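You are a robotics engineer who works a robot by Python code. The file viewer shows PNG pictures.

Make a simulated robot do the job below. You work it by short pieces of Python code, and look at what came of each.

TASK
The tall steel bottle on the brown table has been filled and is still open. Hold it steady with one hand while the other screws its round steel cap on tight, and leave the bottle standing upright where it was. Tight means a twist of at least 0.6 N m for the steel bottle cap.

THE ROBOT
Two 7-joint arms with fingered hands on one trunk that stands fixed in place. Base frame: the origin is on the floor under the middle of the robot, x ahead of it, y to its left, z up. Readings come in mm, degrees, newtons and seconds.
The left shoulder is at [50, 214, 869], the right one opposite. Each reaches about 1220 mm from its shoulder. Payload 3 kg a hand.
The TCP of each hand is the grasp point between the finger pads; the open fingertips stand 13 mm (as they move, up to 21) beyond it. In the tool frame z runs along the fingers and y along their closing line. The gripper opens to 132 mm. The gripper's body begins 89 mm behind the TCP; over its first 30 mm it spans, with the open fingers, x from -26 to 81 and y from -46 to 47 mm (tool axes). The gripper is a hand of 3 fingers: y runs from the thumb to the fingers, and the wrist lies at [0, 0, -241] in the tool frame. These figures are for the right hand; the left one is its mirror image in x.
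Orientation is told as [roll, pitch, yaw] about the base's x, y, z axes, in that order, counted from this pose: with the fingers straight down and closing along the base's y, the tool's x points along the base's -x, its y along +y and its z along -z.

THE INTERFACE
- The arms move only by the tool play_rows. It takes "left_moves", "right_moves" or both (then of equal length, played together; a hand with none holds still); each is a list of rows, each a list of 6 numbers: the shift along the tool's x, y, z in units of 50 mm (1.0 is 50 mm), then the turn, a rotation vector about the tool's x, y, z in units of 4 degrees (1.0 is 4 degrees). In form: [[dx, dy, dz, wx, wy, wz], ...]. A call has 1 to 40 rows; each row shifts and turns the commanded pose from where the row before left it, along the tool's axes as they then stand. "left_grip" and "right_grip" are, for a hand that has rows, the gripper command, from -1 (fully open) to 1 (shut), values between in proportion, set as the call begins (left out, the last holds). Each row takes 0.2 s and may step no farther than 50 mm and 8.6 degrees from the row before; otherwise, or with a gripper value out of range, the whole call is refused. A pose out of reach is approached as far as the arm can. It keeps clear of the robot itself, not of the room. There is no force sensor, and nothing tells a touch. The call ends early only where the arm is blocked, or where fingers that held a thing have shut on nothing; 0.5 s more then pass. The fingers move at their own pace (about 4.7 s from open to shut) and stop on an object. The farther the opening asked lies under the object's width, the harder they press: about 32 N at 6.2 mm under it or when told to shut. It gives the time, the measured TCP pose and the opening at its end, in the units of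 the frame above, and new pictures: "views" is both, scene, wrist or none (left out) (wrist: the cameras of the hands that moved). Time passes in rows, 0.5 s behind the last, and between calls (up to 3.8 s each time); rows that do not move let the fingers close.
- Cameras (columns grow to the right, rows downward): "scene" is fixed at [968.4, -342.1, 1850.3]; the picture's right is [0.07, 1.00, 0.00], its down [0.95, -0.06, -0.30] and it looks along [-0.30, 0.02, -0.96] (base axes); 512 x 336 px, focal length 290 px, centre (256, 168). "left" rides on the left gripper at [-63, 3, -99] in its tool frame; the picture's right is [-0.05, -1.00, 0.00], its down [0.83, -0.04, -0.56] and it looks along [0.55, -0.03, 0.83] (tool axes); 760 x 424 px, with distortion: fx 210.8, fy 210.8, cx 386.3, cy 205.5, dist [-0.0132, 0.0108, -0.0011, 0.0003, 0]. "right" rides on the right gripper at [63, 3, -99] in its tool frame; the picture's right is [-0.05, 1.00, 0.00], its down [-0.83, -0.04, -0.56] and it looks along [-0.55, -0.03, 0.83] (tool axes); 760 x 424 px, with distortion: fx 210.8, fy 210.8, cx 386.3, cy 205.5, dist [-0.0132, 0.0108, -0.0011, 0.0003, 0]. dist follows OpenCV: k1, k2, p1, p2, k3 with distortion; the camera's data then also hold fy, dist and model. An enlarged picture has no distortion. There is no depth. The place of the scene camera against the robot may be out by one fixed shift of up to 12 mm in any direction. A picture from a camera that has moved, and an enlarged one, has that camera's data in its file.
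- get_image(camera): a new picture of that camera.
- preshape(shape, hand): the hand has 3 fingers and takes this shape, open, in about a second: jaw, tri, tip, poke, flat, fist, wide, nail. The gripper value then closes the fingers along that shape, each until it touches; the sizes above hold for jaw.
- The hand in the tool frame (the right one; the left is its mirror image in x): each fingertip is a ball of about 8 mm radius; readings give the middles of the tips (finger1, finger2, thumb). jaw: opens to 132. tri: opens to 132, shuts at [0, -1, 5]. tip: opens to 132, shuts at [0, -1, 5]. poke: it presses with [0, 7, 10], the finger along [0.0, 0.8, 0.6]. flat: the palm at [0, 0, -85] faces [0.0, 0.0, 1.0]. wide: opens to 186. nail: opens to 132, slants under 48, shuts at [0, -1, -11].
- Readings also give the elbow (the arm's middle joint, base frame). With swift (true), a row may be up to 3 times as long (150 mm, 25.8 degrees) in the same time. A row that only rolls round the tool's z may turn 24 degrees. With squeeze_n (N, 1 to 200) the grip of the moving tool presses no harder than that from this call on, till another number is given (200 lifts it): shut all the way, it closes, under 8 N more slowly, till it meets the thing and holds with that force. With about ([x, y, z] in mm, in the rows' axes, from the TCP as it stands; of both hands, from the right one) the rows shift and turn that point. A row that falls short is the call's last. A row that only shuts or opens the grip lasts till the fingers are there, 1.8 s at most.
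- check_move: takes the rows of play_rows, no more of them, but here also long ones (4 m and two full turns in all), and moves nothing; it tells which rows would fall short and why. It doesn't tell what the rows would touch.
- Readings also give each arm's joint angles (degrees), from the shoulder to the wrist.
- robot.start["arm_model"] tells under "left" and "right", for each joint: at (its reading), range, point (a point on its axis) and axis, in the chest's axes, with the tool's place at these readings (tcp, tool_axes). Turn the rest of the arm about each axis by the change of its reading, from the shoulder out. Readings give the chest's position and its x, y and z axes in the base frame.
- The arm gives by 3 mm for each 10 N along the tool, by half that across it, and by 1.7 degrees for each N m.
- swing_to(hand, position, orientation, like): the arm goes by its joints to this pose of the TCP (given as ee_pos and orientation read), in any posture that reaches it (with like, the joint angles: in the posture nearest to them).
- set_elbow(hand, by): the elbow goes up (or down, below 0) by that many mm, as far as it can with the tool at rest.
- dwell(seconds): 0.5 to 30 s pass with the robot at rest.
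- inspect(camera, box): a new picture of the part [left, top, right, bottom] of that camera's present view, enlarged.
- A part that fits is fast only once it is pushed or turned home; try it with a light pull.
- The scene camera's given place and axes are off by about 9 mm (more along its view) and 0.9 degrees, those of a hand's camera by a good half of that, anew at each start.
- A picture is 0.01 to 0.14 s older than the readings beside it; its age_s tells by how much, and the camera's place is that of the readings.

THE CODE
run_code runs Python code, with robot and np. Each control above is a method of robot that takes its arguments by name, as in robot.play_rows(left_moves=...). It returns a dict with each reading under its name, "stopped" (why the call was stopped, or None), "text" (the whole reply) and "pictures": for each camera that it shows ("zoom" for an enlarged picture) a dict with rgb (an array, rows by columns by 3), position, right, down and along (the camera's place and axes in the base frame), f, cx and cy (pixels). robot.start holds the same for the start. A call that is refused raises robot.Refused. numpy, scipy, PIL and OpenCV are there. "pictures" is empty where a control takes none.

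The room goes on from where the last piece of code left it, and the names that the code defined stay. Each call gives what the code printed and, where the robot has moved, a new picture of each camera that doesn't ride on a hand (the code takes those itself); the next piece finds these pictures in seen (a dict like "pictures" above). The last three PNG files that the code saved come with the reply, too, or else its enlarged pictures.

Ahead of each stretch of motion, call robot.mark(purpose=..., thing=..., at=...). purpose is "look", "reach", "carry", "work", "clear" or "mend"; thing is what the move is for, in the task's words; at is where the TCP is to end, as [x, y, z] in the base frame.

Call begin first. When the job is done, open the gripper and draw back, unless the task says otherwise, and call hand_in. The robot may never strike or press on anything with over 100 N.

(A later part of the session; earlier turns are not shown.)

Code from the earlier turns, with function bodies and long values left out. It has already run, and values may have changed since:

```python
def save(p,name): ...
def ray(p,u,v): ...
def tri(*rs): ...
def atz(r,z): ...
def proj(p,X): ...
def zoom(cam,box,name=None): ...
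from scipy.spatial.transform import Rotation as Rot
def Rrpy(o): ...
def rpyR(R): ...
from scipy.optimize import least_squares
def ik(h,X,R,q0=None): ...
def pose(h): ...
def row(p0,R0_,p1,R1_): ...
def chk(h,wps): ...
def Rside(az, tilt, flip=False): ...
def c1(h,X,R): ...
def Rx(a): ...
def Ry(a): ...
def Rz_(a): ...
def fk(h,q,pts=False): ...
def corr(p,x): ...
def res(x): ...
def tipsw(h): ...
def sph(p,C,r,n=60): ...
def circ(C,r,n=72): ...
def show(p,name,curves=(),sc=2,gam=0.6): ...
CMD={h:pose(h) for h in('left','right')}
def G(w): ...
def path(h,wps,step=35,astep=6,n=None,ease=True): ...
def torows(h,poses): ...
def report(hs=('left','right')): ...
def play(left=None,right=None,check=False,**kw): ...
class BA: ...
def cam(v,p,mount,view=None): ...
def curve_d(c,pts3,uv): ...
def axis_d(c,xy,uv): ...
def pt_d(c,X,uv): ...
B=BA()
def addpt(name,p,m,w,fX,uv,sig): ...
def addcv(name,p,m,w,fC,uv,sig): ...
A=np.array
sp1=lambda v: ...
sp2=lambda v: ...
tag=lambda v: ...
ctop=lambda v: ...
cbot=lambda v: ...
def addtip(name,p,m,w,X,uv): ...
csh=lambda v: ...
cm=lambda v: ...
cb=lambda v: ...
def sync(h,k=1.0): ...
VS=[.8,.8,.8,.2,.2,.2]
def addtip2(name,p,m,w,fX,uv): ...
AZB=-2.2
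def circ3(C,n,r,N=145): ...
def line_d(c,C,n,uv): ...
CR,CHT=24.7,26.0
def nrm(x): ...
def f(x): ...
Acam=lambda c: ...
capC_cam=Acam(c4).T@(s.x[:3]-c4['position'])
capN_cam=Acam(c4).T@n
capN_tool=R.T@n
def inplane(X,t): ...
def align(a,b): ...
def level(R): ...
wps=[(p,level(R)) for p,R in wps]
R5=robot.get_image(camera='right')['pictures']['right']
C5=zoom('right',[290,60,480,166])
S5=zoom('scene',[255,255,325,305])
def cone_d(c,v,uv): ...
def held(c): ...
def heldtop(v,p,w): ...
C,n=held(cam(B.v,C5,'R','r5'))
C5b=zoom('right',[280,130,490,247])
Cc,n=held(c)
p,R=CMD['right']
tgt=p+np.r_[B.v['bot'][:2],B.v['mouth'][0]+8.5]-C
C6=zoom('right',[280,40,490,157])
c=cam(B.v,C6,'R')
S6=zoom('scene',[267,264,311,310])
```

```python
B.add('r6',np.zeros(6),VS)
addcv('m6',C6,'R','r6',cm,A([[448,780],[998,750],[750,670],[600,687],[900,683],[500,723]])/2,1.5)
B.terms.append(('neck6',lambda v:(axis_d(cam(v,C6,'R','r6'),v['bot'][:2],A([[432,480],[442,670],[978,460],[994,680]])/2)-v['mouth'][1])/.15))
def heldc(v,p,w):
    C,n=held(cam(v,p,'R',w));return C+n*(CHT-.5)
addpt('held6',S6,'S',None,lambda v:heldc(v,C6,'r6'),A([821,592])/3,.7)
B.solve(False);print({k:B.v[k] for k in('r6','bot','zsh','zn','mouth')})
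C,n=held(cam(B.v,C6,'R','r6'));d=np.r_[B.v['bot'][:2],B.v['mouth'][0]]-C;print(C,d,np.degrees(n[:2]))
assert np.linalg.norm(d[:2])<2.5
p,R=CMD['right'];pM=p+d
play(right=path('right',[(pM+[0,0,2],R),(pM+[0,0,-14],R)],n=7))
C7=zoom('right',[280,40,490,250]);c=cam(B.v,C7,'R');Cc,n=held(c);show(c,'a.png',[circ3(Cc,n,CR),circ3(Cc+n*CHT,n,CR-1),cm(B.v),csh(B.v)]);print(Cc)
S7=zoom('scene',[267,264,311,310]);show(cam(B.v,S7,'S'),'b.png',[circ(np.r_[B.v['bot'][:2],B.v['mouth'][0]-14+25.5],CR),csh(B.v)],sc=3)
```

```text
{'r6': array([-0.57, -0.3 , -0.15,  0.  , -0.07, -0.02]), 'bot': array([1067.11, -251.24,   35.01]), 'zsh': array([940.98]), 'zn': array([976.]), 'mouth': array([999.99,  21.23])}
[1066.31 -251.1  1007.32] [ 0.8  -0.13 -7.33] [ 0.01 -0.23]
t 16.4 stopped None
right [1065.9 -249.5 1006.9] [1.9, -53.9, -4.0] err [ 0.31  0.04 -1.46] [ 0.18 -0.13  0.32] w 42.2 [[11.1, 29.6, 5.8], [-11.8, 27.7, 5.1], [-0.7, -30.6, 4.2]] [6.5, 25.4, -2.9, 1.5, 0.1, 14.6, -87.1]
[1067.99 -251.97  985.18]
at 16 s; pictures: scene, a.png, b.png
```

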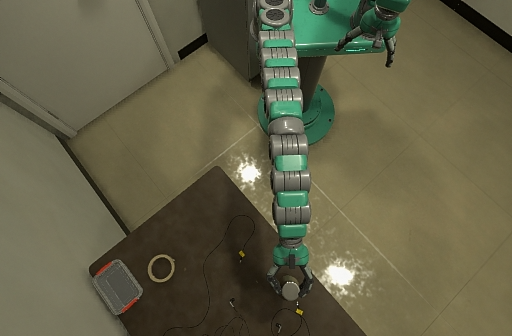

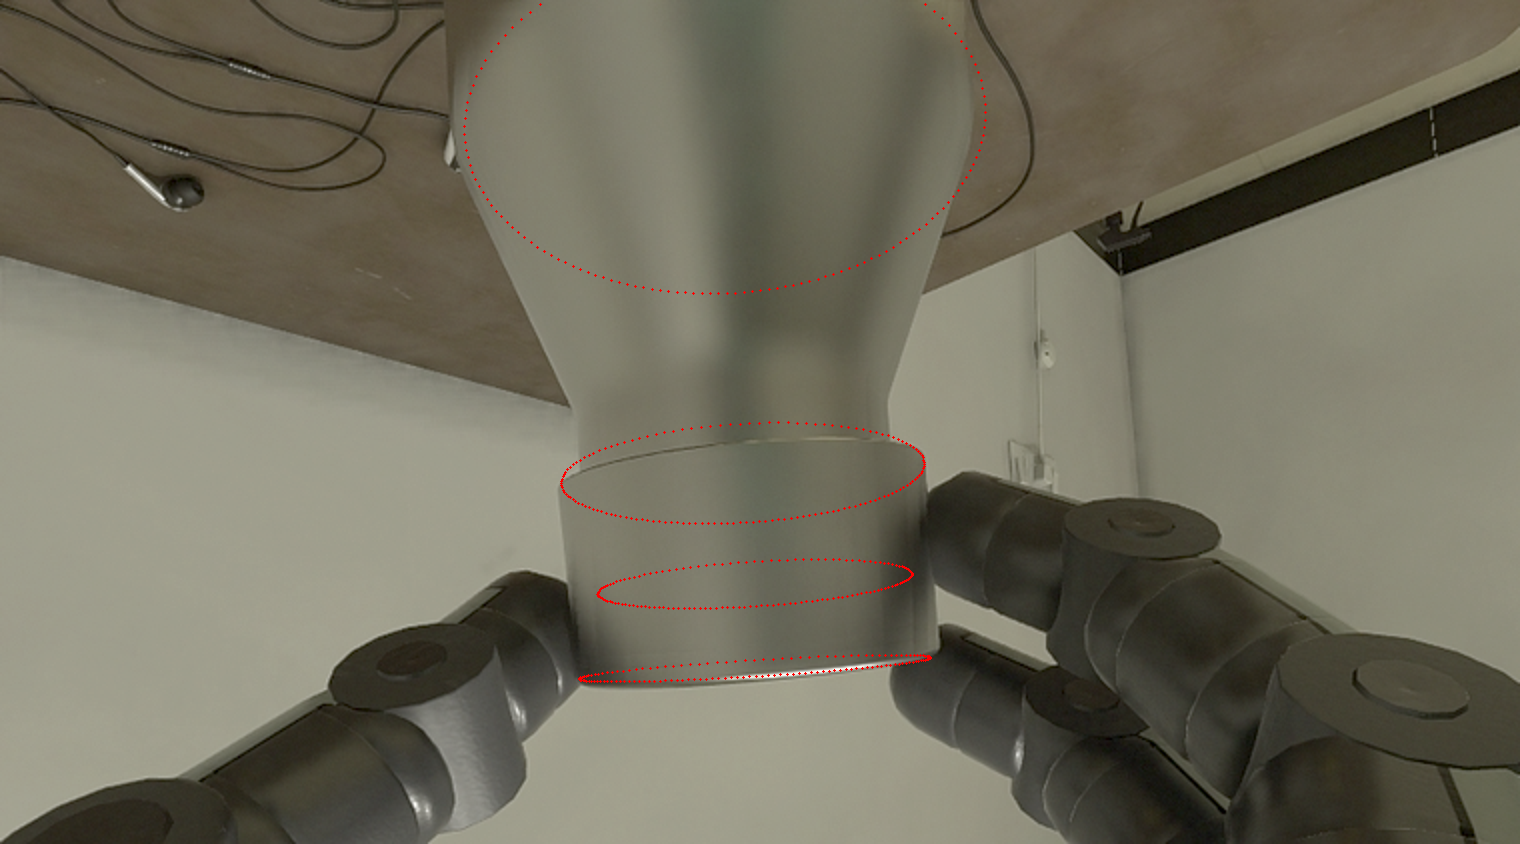

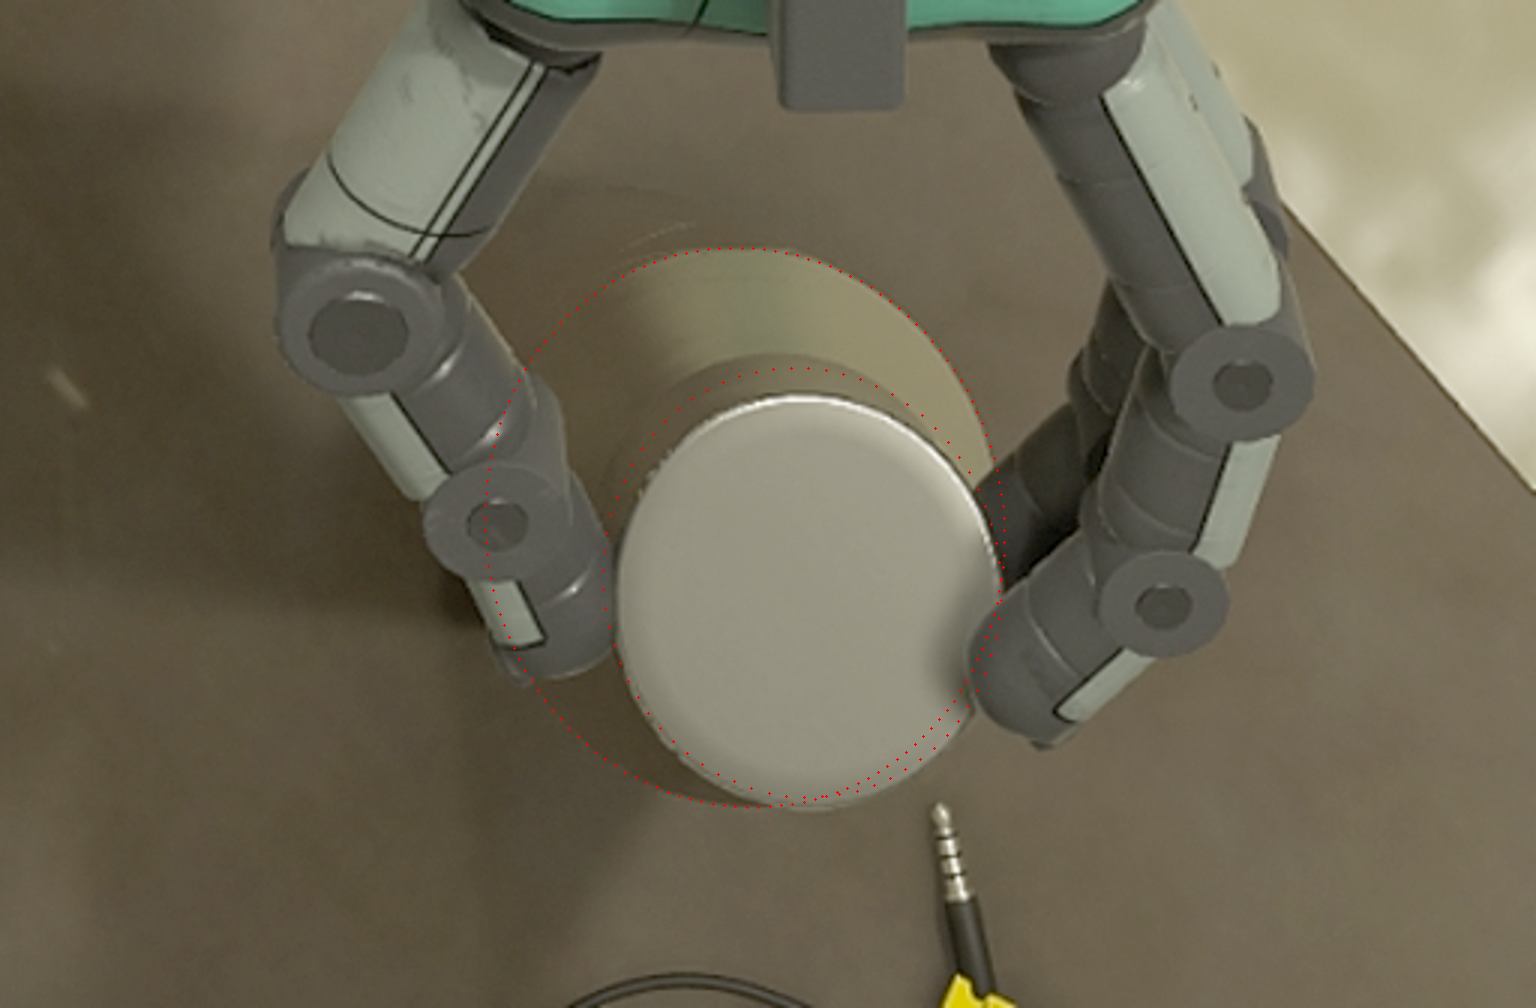

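```python
C7b=zoom('right',[290,115,480,221]);show(C7b,'a.png')
print(CMD['right'][0])
```

```text
[1065.59 -249.54 1008.36]
at 16 s; pictures: a.png
```

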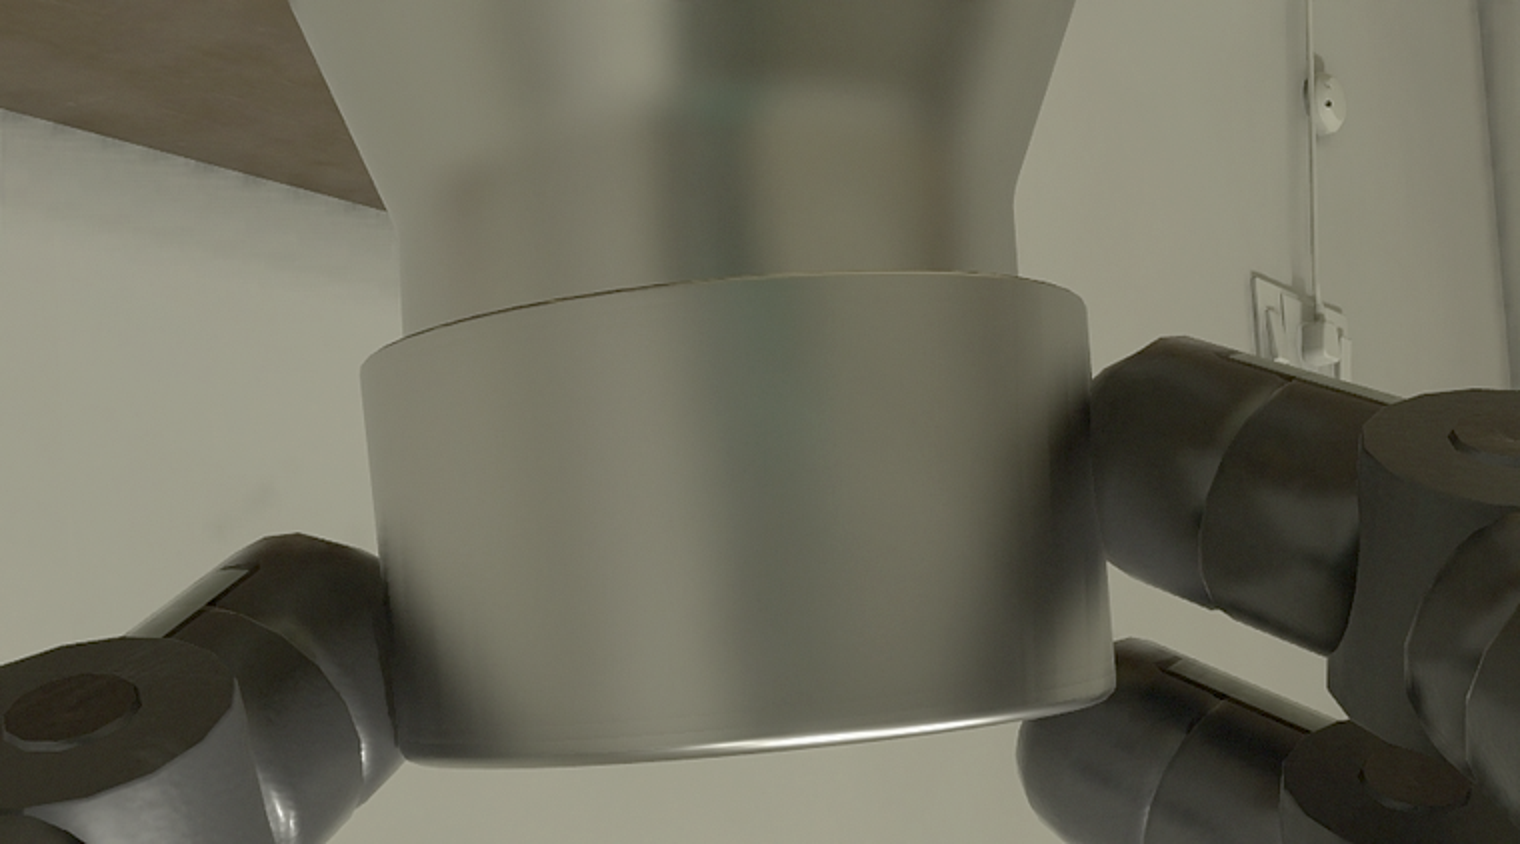

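```python
c7=cam(B.v,C7b,'R');s7=cam(B.v,S7,'S')
def f(x):
    c=corr(c7,np.r_[x[5:8],0,0,0]);C=x[:3];n=nrm(x[3:5])
    return np.r_[curve_d(c,circ3(C,n,CR),A([[385,345],[470,318],[620,290],[780,274],[920,271],[1040,281]])/2),
      curve_d(c,circ3(C+n*CHT,n,CR-1),A([[500,769],[650,763],[800,751],[950,732]])/2),
      (line_d(c,C,n,A([[364,420],[377,540],[394,720],[1089,340],[1108,580],[1113,650]])/2)-CR)*7,
      (axis_d(c,B.v['bot'][:2],A([[399,260],[402,320],[1014,220],[1017,265]])/2)-B.v['mouth'][1])*7,
      cone_d(c,B.v,A([[300,22],[385,208],[1070,18],[1020,178]])/2)*5,
      (proj(s7,C+n*25.5)[0]-A([809,602])/3)/.7,x[5:8]/1.5]
s=least_squares(f,[1067,-251,986,3,0,0,0,0]);print(s.x,s.fun);print(s.x[:3]-np.r_[B.v['bot'][:2],B.v['mouth'][0]])
```

```text
[1066.4  -250.56  984.98    7.05    0.96    0.44    1.54    0.25] [-0.19 -0.11  0.59  0.83  0.38  0.07 -0.37 -0.45 -0.71 -0.16 -0.46 -0.53
  0.51 -0.13  0.22  0.08 -0.51 -0.38 -0.88 -1.01 -0.4   0.24 -0.19  0.19
  1.42 -0.91  0.29  1.02  0.16]
[ -0.7    0.68 -15.01]
at 16 s; pictures: none, as the robot has not moved
```

```python
p,R=CMD['right']
play(right=[(p+[-1.3,-0.7,-0.5],R),(p+[-1.7,-0.9,-2],R),(p+[-1.7,-0.9,-3],R)])
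C8=zoom('right',[290,115,480,221]);show(C8,'a.png')
S8=zoom('scene',[267,264,311,310]);show(cam(B.v,S8,'S'),'b.png',[circ(np.r_[B.v['bot'][:2],B.v['mouth'][0]-18+25.5],CR),csh(B.v)],sc=2)
```

```text
t 17.3 stopped None
right [1063.4 -250.  1005.6] [1.9, -54.0, -4.2] err [-0.49  0.44  0.24] [ 0.17 -0.23  0.12] w 41.8 [[11.1, 29.6, 5.8], [-11.8, 27.7, 5.1], [0.1, -29.0, 4.0]] [6.7, 25.3, -3.0, 1.8, 0.3, 14.3, -87.1]
at 17 s; pictures: scene, a.png, b.png
```

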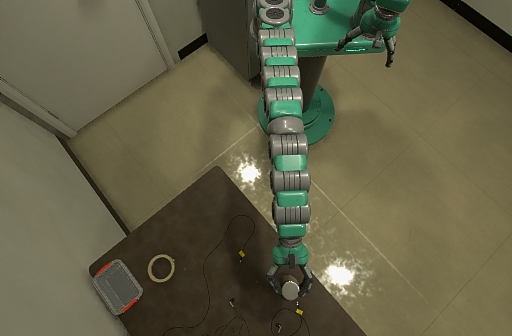

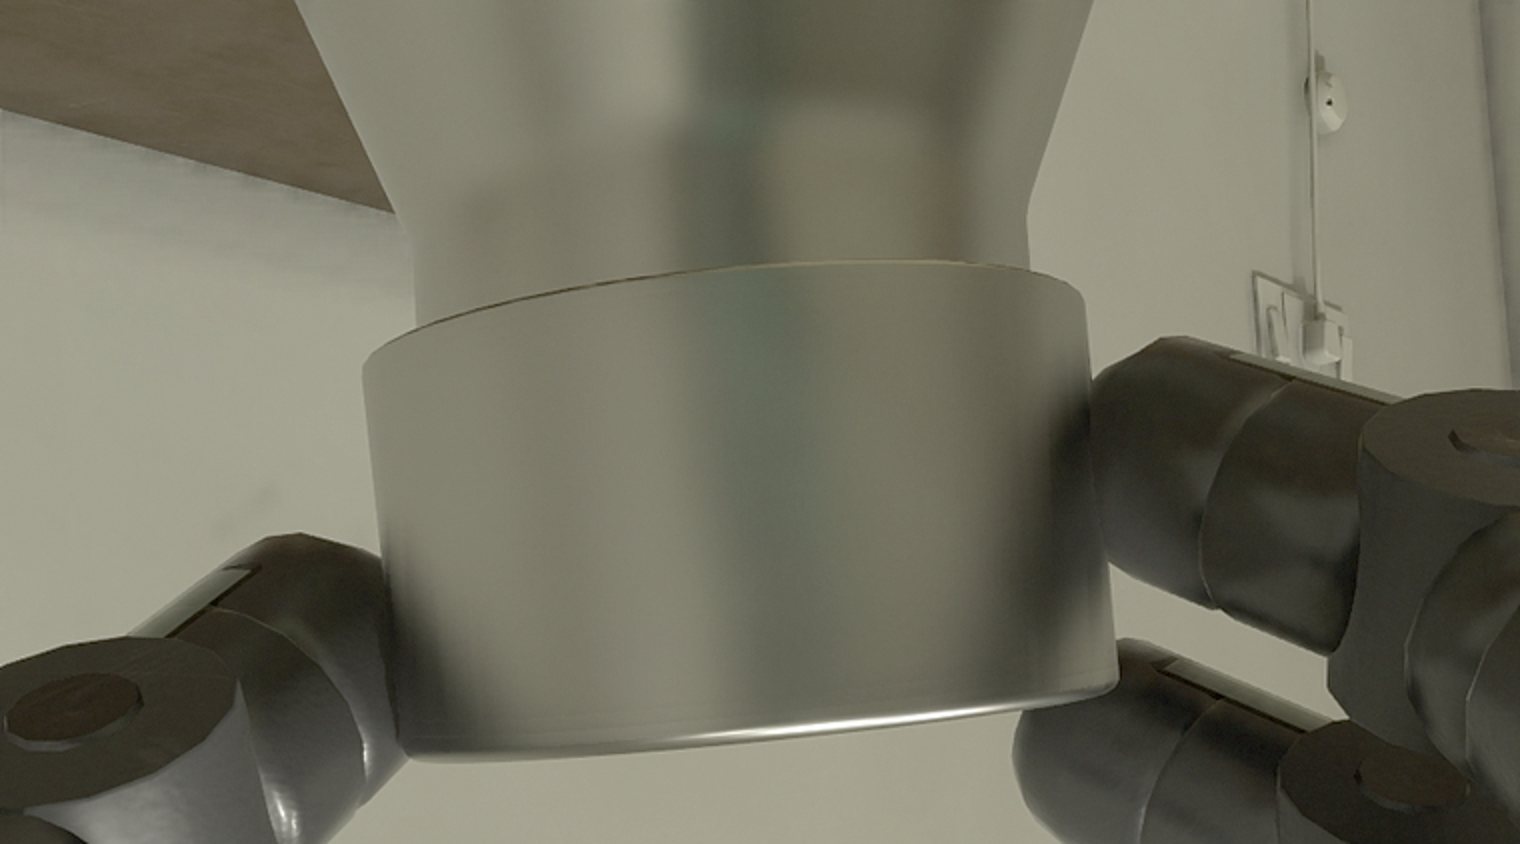

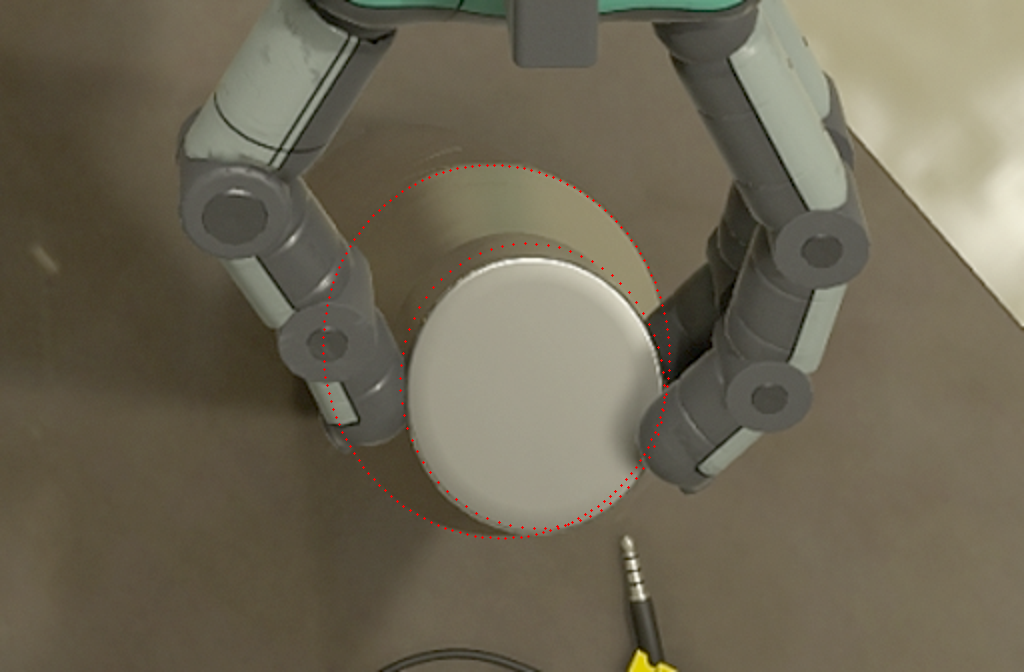

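```python
p,R=CMD['right']
robot.mark(purpose='clear',thing='round steel cap',at=[float(v) for v in p])
play(right=[(p,R)]*2,right_grip=G(70))
C9=zoom('right',[290,115,480,221]);show(C9,'a.png')
S9=zoom('scene',[267,264,311,310]);show(cam(B.v,S9,'S'),'b.png',[circ(np.r_[B.v['bot'][:2],B.v['mouth'][0]-18+25.5],CR),csh(B.v)],sc=2)
for S in ([690,0],[720,30],[740,80],[750,140]):
  for dz in (20,-30,-80):
    az=np.degrees(np.arctan2(S[1]+214,S[0]-51));R=Rside(az,90)
    a=ik('right',np.r_[S,885+dz]+30*R[:,2],R,[-20,15,0,25,0,-15,-90]);azl=np.degrees(np.arctan2(S[1]-214,S[0]-51))
    b=ik('left',np.r_[S,1000+dz+40],Rside(45,0),[azl,17,0,7,0,33,150])
    print(S,dz,a[0],round(a[1],1),b[0],round(b[1],1))
```

```text
t 18.8 stopped None
right [1064.8 -251.4 1004.8] [1.9, -54.0, -4.1] err [ 0.91 -0.96 -0.56] [ 0.17 -0.23  0.22] w 68.8 [[11.8, 42.0, 5.3], [-11.5, 43.1, 5.1], [-0.4, -44.4, 3.9]] [6.7, 25.3, -3.0, 1.8, 0.3, 14.3, -87.1]
[690, 0] 20 [-18.52  15.33  -0.05  36.22   0.07 -33.63 -89.92] 0.0 [-18.64  15.5    0.09   7.41  -0.13  34.63 153.48] 0.0
[690, 0] -30 [-18.51  18.    -0.04  35.55   0.06 -35.4  -89.94] 0.0 [-18.5   15.2    0.    10.22  -0.    31.18 153.5 ] 0.0
[690, 0] -80 [-18.51  20.71  -0.02  34.54   0.03 -36.76 -89.97] 0.0 [-18.4   15.37  -0.07  12.32   0.09  28.2  153.49] 0.0
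[720, 30] 20 [-20.03  16.09  -0.    34.    -0.   -31.43 -90.  ] 0.0 [-15.4   17.24   0.02   4.77  -0.03  36.4  150.35] 0.0
[720, 30] -30 [-20.03  18.59  -0.    33.35  -0.   -33.06 -90.  ] 0.0 [-15.38  16.66   0.02   8.03  -0.02  32.64 150.35] 0.0
[720, 30] -80 [-20.03  21.15  -0.    32.38  -0.   -34.32 -90.  ] 0.0 [-15.37  16.68   0.01  10.35  -0.01  29.53 150.36] 0.0
[740, 80] 20 [-23.05  16.95  -0.21  31.79   0.26 -29.33 -89.75] 0.0 [-10.55  18.06  -0.25   3.49   0.32  37.28 146.08] 0.0
[740, 80] -30 [-23.03  19.31  -0.25  31.15   0.33 -30.84 -89.72] 0.0 [-10.74  17.31  -0.15   7.04   0.19  33.31 146.01] 0.0
[740, 80] -80 [-22.97  21.75  -0.32  30.2    0.46 -32.01 -89.68] 0.0 [-10.87  17.25  -0.07   9.48   0.09  30.11 145.99] 0.0
[750, 140] 20 [-26.47  17.86  -0.87  29.65   1.02 -27.39 -89.11] 0.0 [ -5.01  18.18  -0.59   3.31   0.73  37.4  141.25] 0.0
[750, 140] -30 [-26.37  20.1   -0.99  29.02   1.23 -28.79 -89.1 ] 0.0 [ -5.45  17.4   -0.36   6.91   0.45  33.39 141.09] 0.0
[750, 140] -80 [-26.15  22.44  -1.21  28.07   1.52 -29.87 -89.08] 0.0 [ -5.74  17.32  -0.19   9.37   0.23  30.19 141.04] 0.0
at 19 s; pictures: scene, a.png, b.png
```

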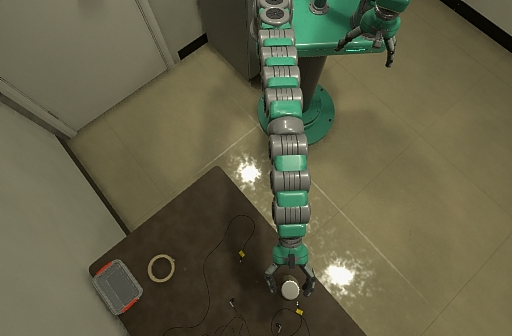

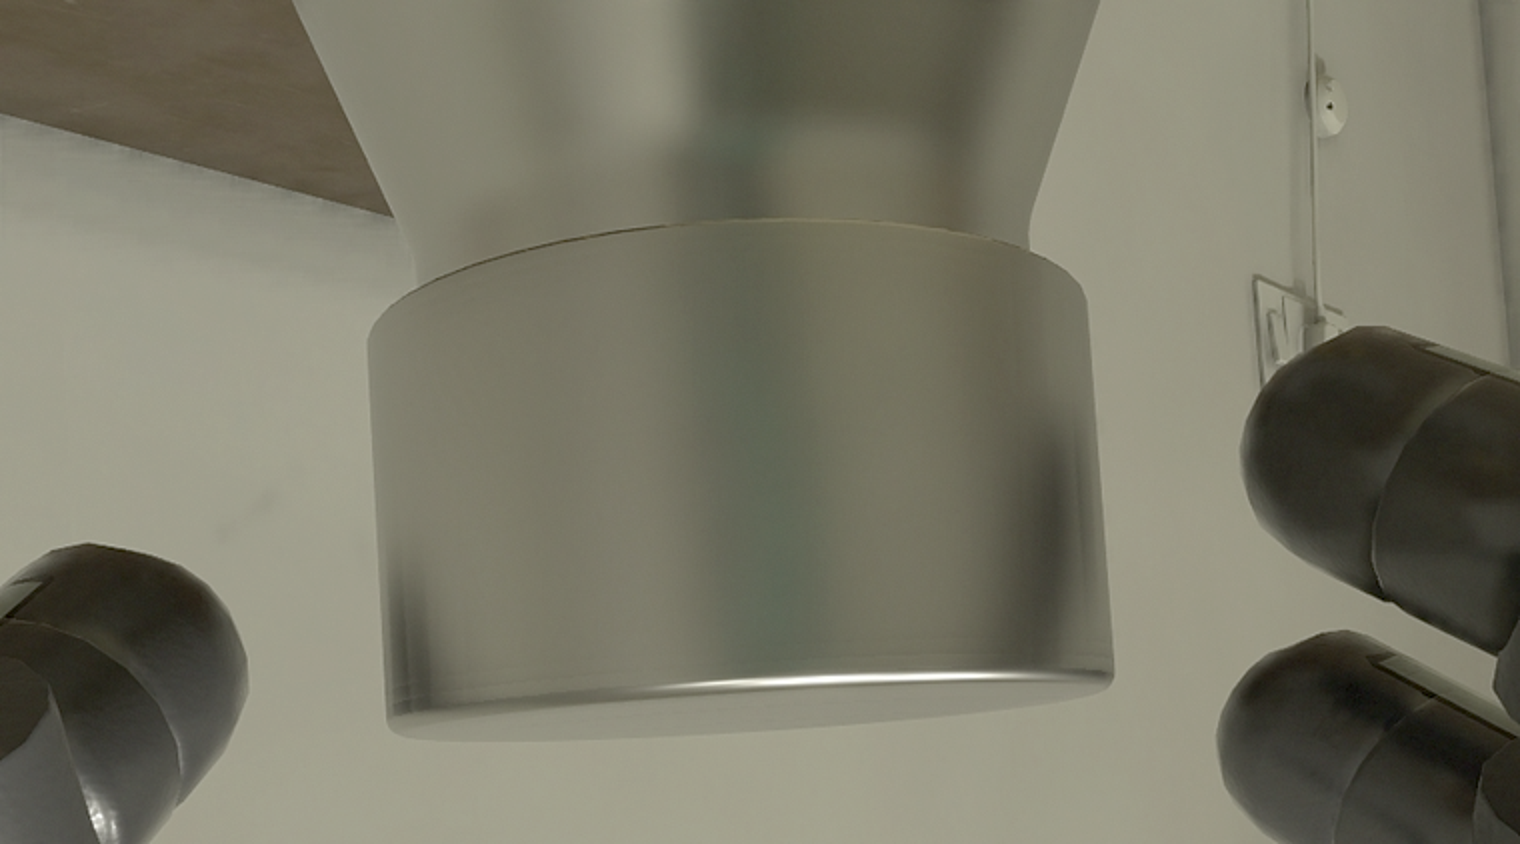

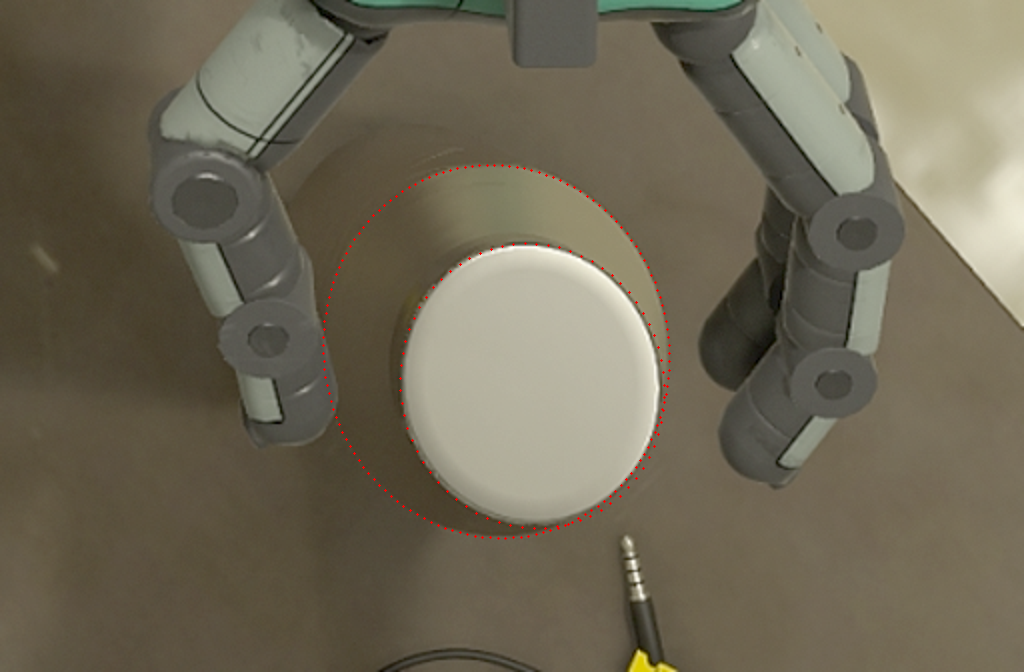

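```python
BX=B.v['bot'][:2].copy();Rh=Rside(AZB,90)
gB=np.r_[BX,885]+Rh@[0,0.7,29]
robot.mark(purpose='reach',thing='tall steel bottle',at=[float(v) for v in gB])
play(right=path('right',[(np.r_[BX,955]+[5,0,0],Rside(AZB,73)),(gB,Rh)],n=12),right_grip=G(96))
S10=zoom('scene',[262,256,314,310]);tw=tipsw('right');show(cam(B.v,S10,'S'),'a.png',[circ(np.r_[BX,897],35),csh(B.v)]+[sph(S10,c,8.2) for c in tw],sc=3)
R10=robot.get_image(camera='right')['pictures']['right'];show(cam(B.v,R10,'R'),'b.png',[csh(B.v),circ(np.r_[BX,885],35)])
```

```text
t 21.7 stopped None
right [1095.5 -252.4  884.5] [-94.3, -89.9, 92.3] err [-0.61 -0.75 -0.5 ] [-0.1 -0.   0.2] w 92.6 [[12.1, 56.5, 5.5], [-11.7, 55.1, 4.9], [0.2, -57.1, 4.5]] [-4.7, 29.2, 4.9, 9.1, -5.4, -11.4, -86.0]
at 22 s; pictures: scene, a.png, b.png
```

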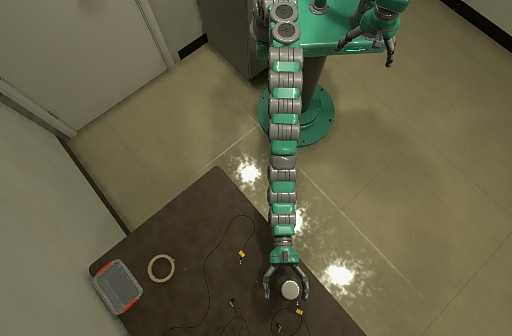

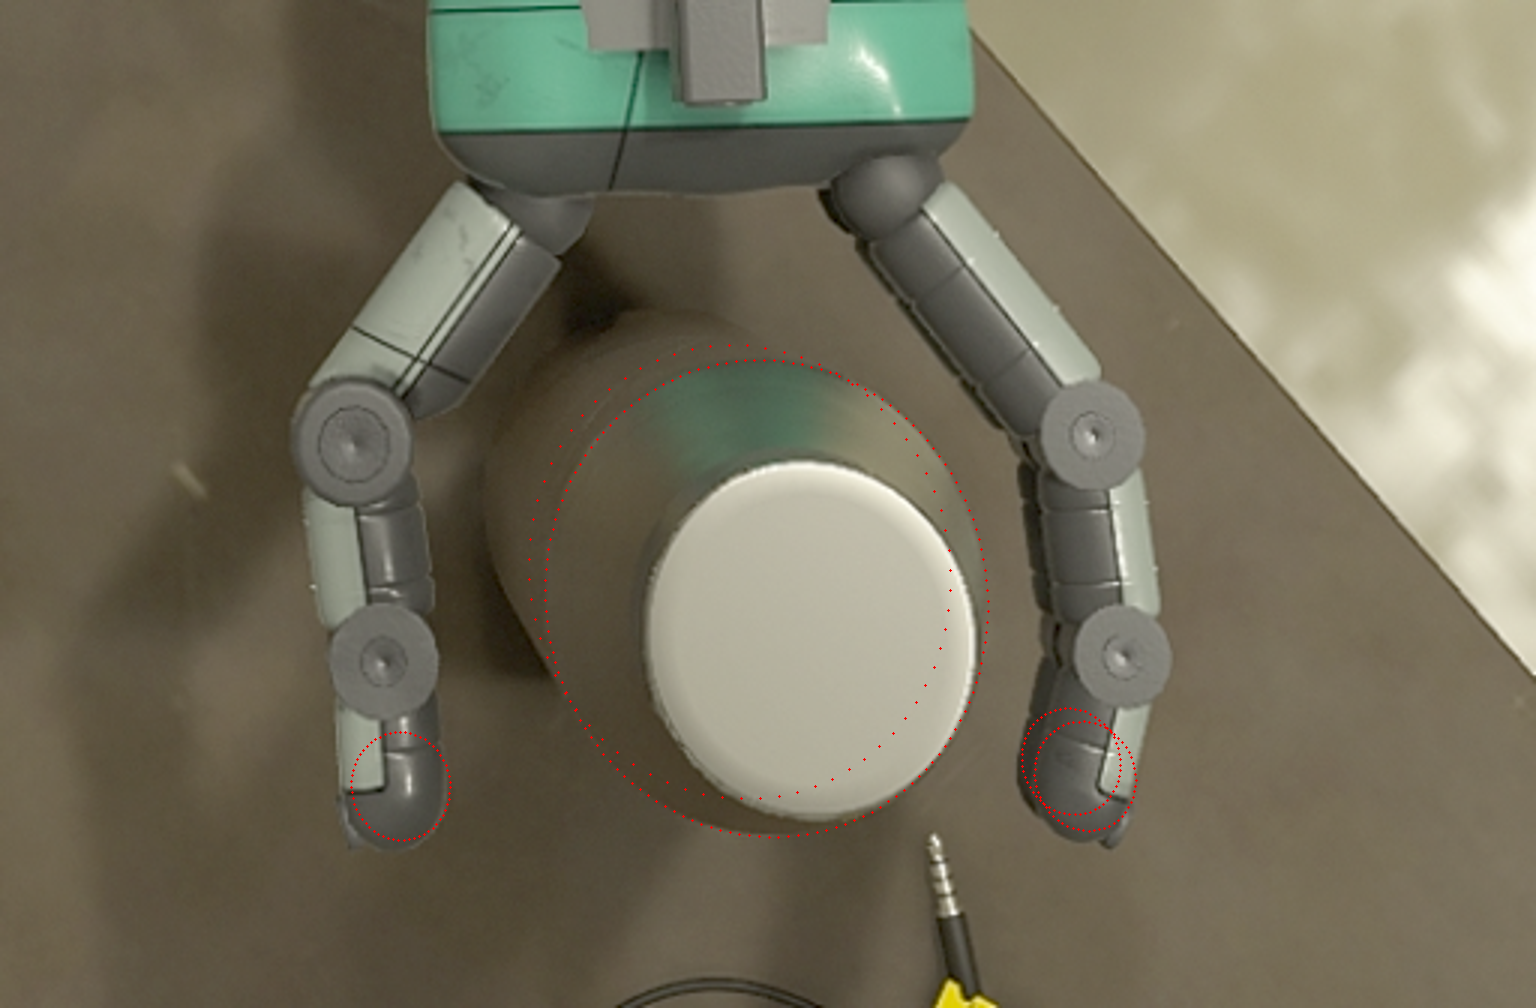

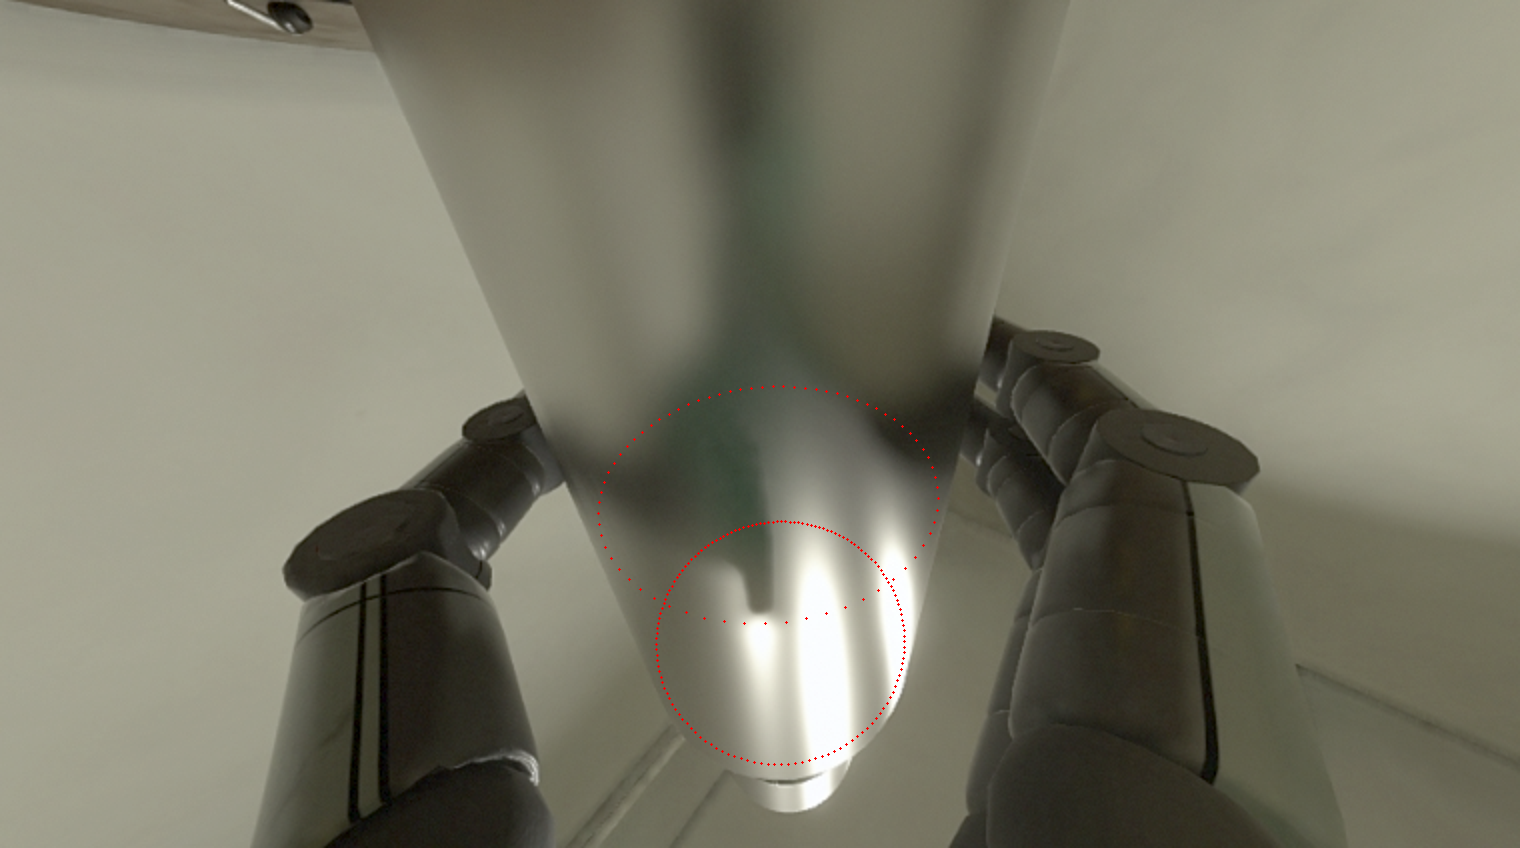

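```python
def intool(pic,uv,P,xt):
    o,d=ray(cam(B.v,pic,'S'),*uv);p,R=P;o=R.T@(o-p);d=R.T@d;return (o+d*(xt-o[0])/d[0])[1:]
Rl=level(inplane([1000,-260,1024],54)[1])
Pa=CMD['right'];Pb=(A([1064,-250.5,1005.2]),Rl);Pc=(A([1064,-250,1029.3]),Rl)
J={}
for w,pic,P,sc,uvs in((96,S10,Pa,3,[(354,443),(384,661),(397,793),(1092,434),(1123,657),(1082,785)]),(70,S9,Pb,2,[(203,196),(268,340),(291,398),(857,231),(833,383),(764,434)]),(43.5,S6,Pc,3,[(362,327),(505,522),(560,610),(1280,378),(1199,605),(1062,666)])):
    J[w]=A([intool(pic,A(u)/sc,P,x) for u,x in zip(uvs,[-11,-10,0,-22,-21,-12])]);print(w,J[w].ravel())
print('bases',intool(S10,A([540,195])/3,Pa,0),intool(S10,A([885,190])/3,Pa,-12))
def segd(c,a,b):
    t=np.clip((c-a)@(b-a)/((b-a)@(b-a)),0,1);return np.linalg.norm(c-a-t*(b-a))
ws=A(list(J));co=np.polyfit(ws,A([J[w].ravel() for w in ws]),2)
bt=intool(S10,A([540,195])/3,Pa,0);bf=intool(S10,A([885,190])/3,Pa,-12)
for w in (50,44,38,32):
    j=(co[0]*w*w+co[1]*w+co[2]).reshape(6,2)
    for zc in (-26,-29,-32,-35):
        c=A([0,zc]);print(w,zc,A([segd(c,bt,j[0])-10.5,segd(c,j[0],j[1])-9.7,segd(c,j[1],j[2])-8.8,segd(c,bf,j[3])-9.5,segd(c,j[3],j[4])-8.8,segd(c,j[4],j[5])-8])-35)
```

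```text
96 [-64.01 -50.32 -60.25 -16.35 -58.56   5.03  57.86 -49.27  60.46 -14.95
  53.6    5.25]
70 [-61.88 -49.13 -50.23 -15.73 -45.58   6.66  54.96 -48.38  52.11 -13.82
  41.6    5.76]
43.5 [-56.49 -46.15 -39.62 -16.6  -32.32   5.63  49.52 -46.12  41.45 -12.72
  27.09   4.23]
bases [-30.39 -88.48] [ 27.34 -88.09]
50 -26 [14.5  -1.33 -0.51 10.15  2.17  0.18]
50 -29 [12.83 -0.55  0.35  8.66  2.76  1.99]
50 -32 [11.17  0.4   1.3   7.16  3.35  3.8 ]
50 -35 [9.5  1.54 2.44 5.67 3.95 5.6 ]
44 -26 [13.27 -3.77 -3.01  8.8  -0.19 -2.56]
44 -29 [11.69 -2.98 -2.08  7.39  0.51 -0.63]
44 -32 [10.11 -1.99 -1.09  5.98  1.2   1.3 ]
44 -35 [ 8.52 -0.82  0.08  4.57  1.9   3.23]
38 -26 [11.82 -6.26 -5.56  7.25 -2.65 -5.35]
38 -29 [10.33 -5.44 -4.56  5.94 -1.85 -3.3 ]
38 -32 [ 8.85 -4.42 -3.52  4.62 -1.05 -1.25]
38 -35 [ 7.36 -3.21 -2.31  3.31 -0.25  0.81]
32 -26 [10.12 -8.78 -8.15  5.48 -5.19 -8.18]
32 -29 [ 8.74 -7.95 -7.08  4.28 -4.29 -6.  ]
32 -32 [ 7.37 -6.9  -6.    3.07 -3.39 -3.82]
32 -35 [ 6.   -5.64 -4.74  1.87 -2.49 -1.64]
at 22 s; pictures: none, as the robot has not moved
```

```python
print([intool(S10,A([700,196])/3,Pa,x) for x in (-15,0,15)])
for w in (32,26,20,14):
    j=(co[0]*w*w+co[1]*w+co[2]).reshape(6,2)
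    for zc in (-42,-45,-48,-51):
        c=A([-1,zc]);print(w,zc,A([segd(c,bt,j[0])-11.5,segd(c,j[0],j[1])-10,segd(c,j[1],j[2])-8.8,segd(c,bf,j[3])-10,segd(c,j[3],j[4])-9,segd(c,j[4],j[5])-8])-35)
print(c1('right',np.r_[BX,885]+Rh@[0,0.7,48],Rh),c1('right',np.r_[BX,905]+Rh@[0,0.7,48],Rh))
```

```text
[array([ -4.3 , -88.04]), array([ -2.98, -87.6 ]), array([ -1.65, -87.16])]
32 -42 [ 0.9  -3.17 -1.95 -0.53  0.37  4.14]
32 -45 [-0.47 -1.48 -0.12 -1.74  1.27  6.32]
32 -48 [-1.84  0.2   1.83 -2.94  2.18  8.5 ]
32 -51 [-3.22  1.89  3.89 -4.15  3.08 10.68]
26 -42 [-0.42 -5.49 -4.29 -1.88 -1.71  1.94]
26 -45 [-1.67 -3.7  -2.4  -2.96 -0.71  4.24]
26 -48 [-2.92 -1.91 -0.38 -4.05  0.3   6.55]
26 -51 [-4.17 -0.12  1.74 -5.14  1.3   8.86]
20 -42 [-1.95 -7.86 -6.66 -3.4  -3.85 -0.24]
20 -45 [-3.07 -5.96 -4.71 -4.36 -2.74  2.2 ]
20 -48 [-4.18 -4.06 -2.62 -5.32 -1.64  4.63]
20 -51 [-5.3  -2.17 -0.43 -6.28 -0.53  7.06]
14 -42 [ -3.7  -10.27  -9.07  -5.1   -6.04  -2.34]
14 -45 [-4.67 -8.27 -7.05 -5.92 -4.83  0.21]
14 -48 [-5.63 -6.26 -4.89 -6.74 -3.61  2.76]
14 -51 [-6.6  -4.25 -2.63 -7.57 -2.4   5.31]
every row is in reach every row is in reach
at 22 s; pictures: scene
```

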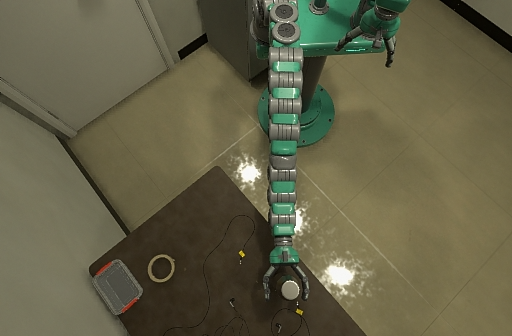

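```python
gB=np.r_[BX,885]+Rh@[0,1.4,42.5]
robot.mark(purpose='reach',thing='tall steel bottle',at=[float(v) for v in gB])
play(right=path('right',[(gB,Rh)],n=4)+[(gB,Rh)]*10,right_grip=1,squeeze_n=32)
S11=zoom('scene',[262,256,314,310]);tw=tipsw('right');show(cam(B.v,S11,'S'),'a.png',[csh(B.v),circ(np.r_[BX,1007],CR)],sc=3)
R11=robot.get_image(camera='right')['pictures']['right'];show(cam(B.v,R11,'R'),'b.png',[csh(B.v)])
```

```text
t 24.9 stopped None
right [1110.  -252.3  883.5] [-102.5, -89.9, 100.2] err [ 0.37 -0.83 -1.5 ] [-0.1  -0.02 -0.1 ] w 24.3 [[11.7, 11.4, 2.1], [-11.9, 11.7, 2.5], [0.4, -19.0, 1.9]] [-4.4, 30.6, 4.5, 6.7, -5.2, -9.6, -85.3]
at 25 s; pictures: scene, a.png, b.png
```

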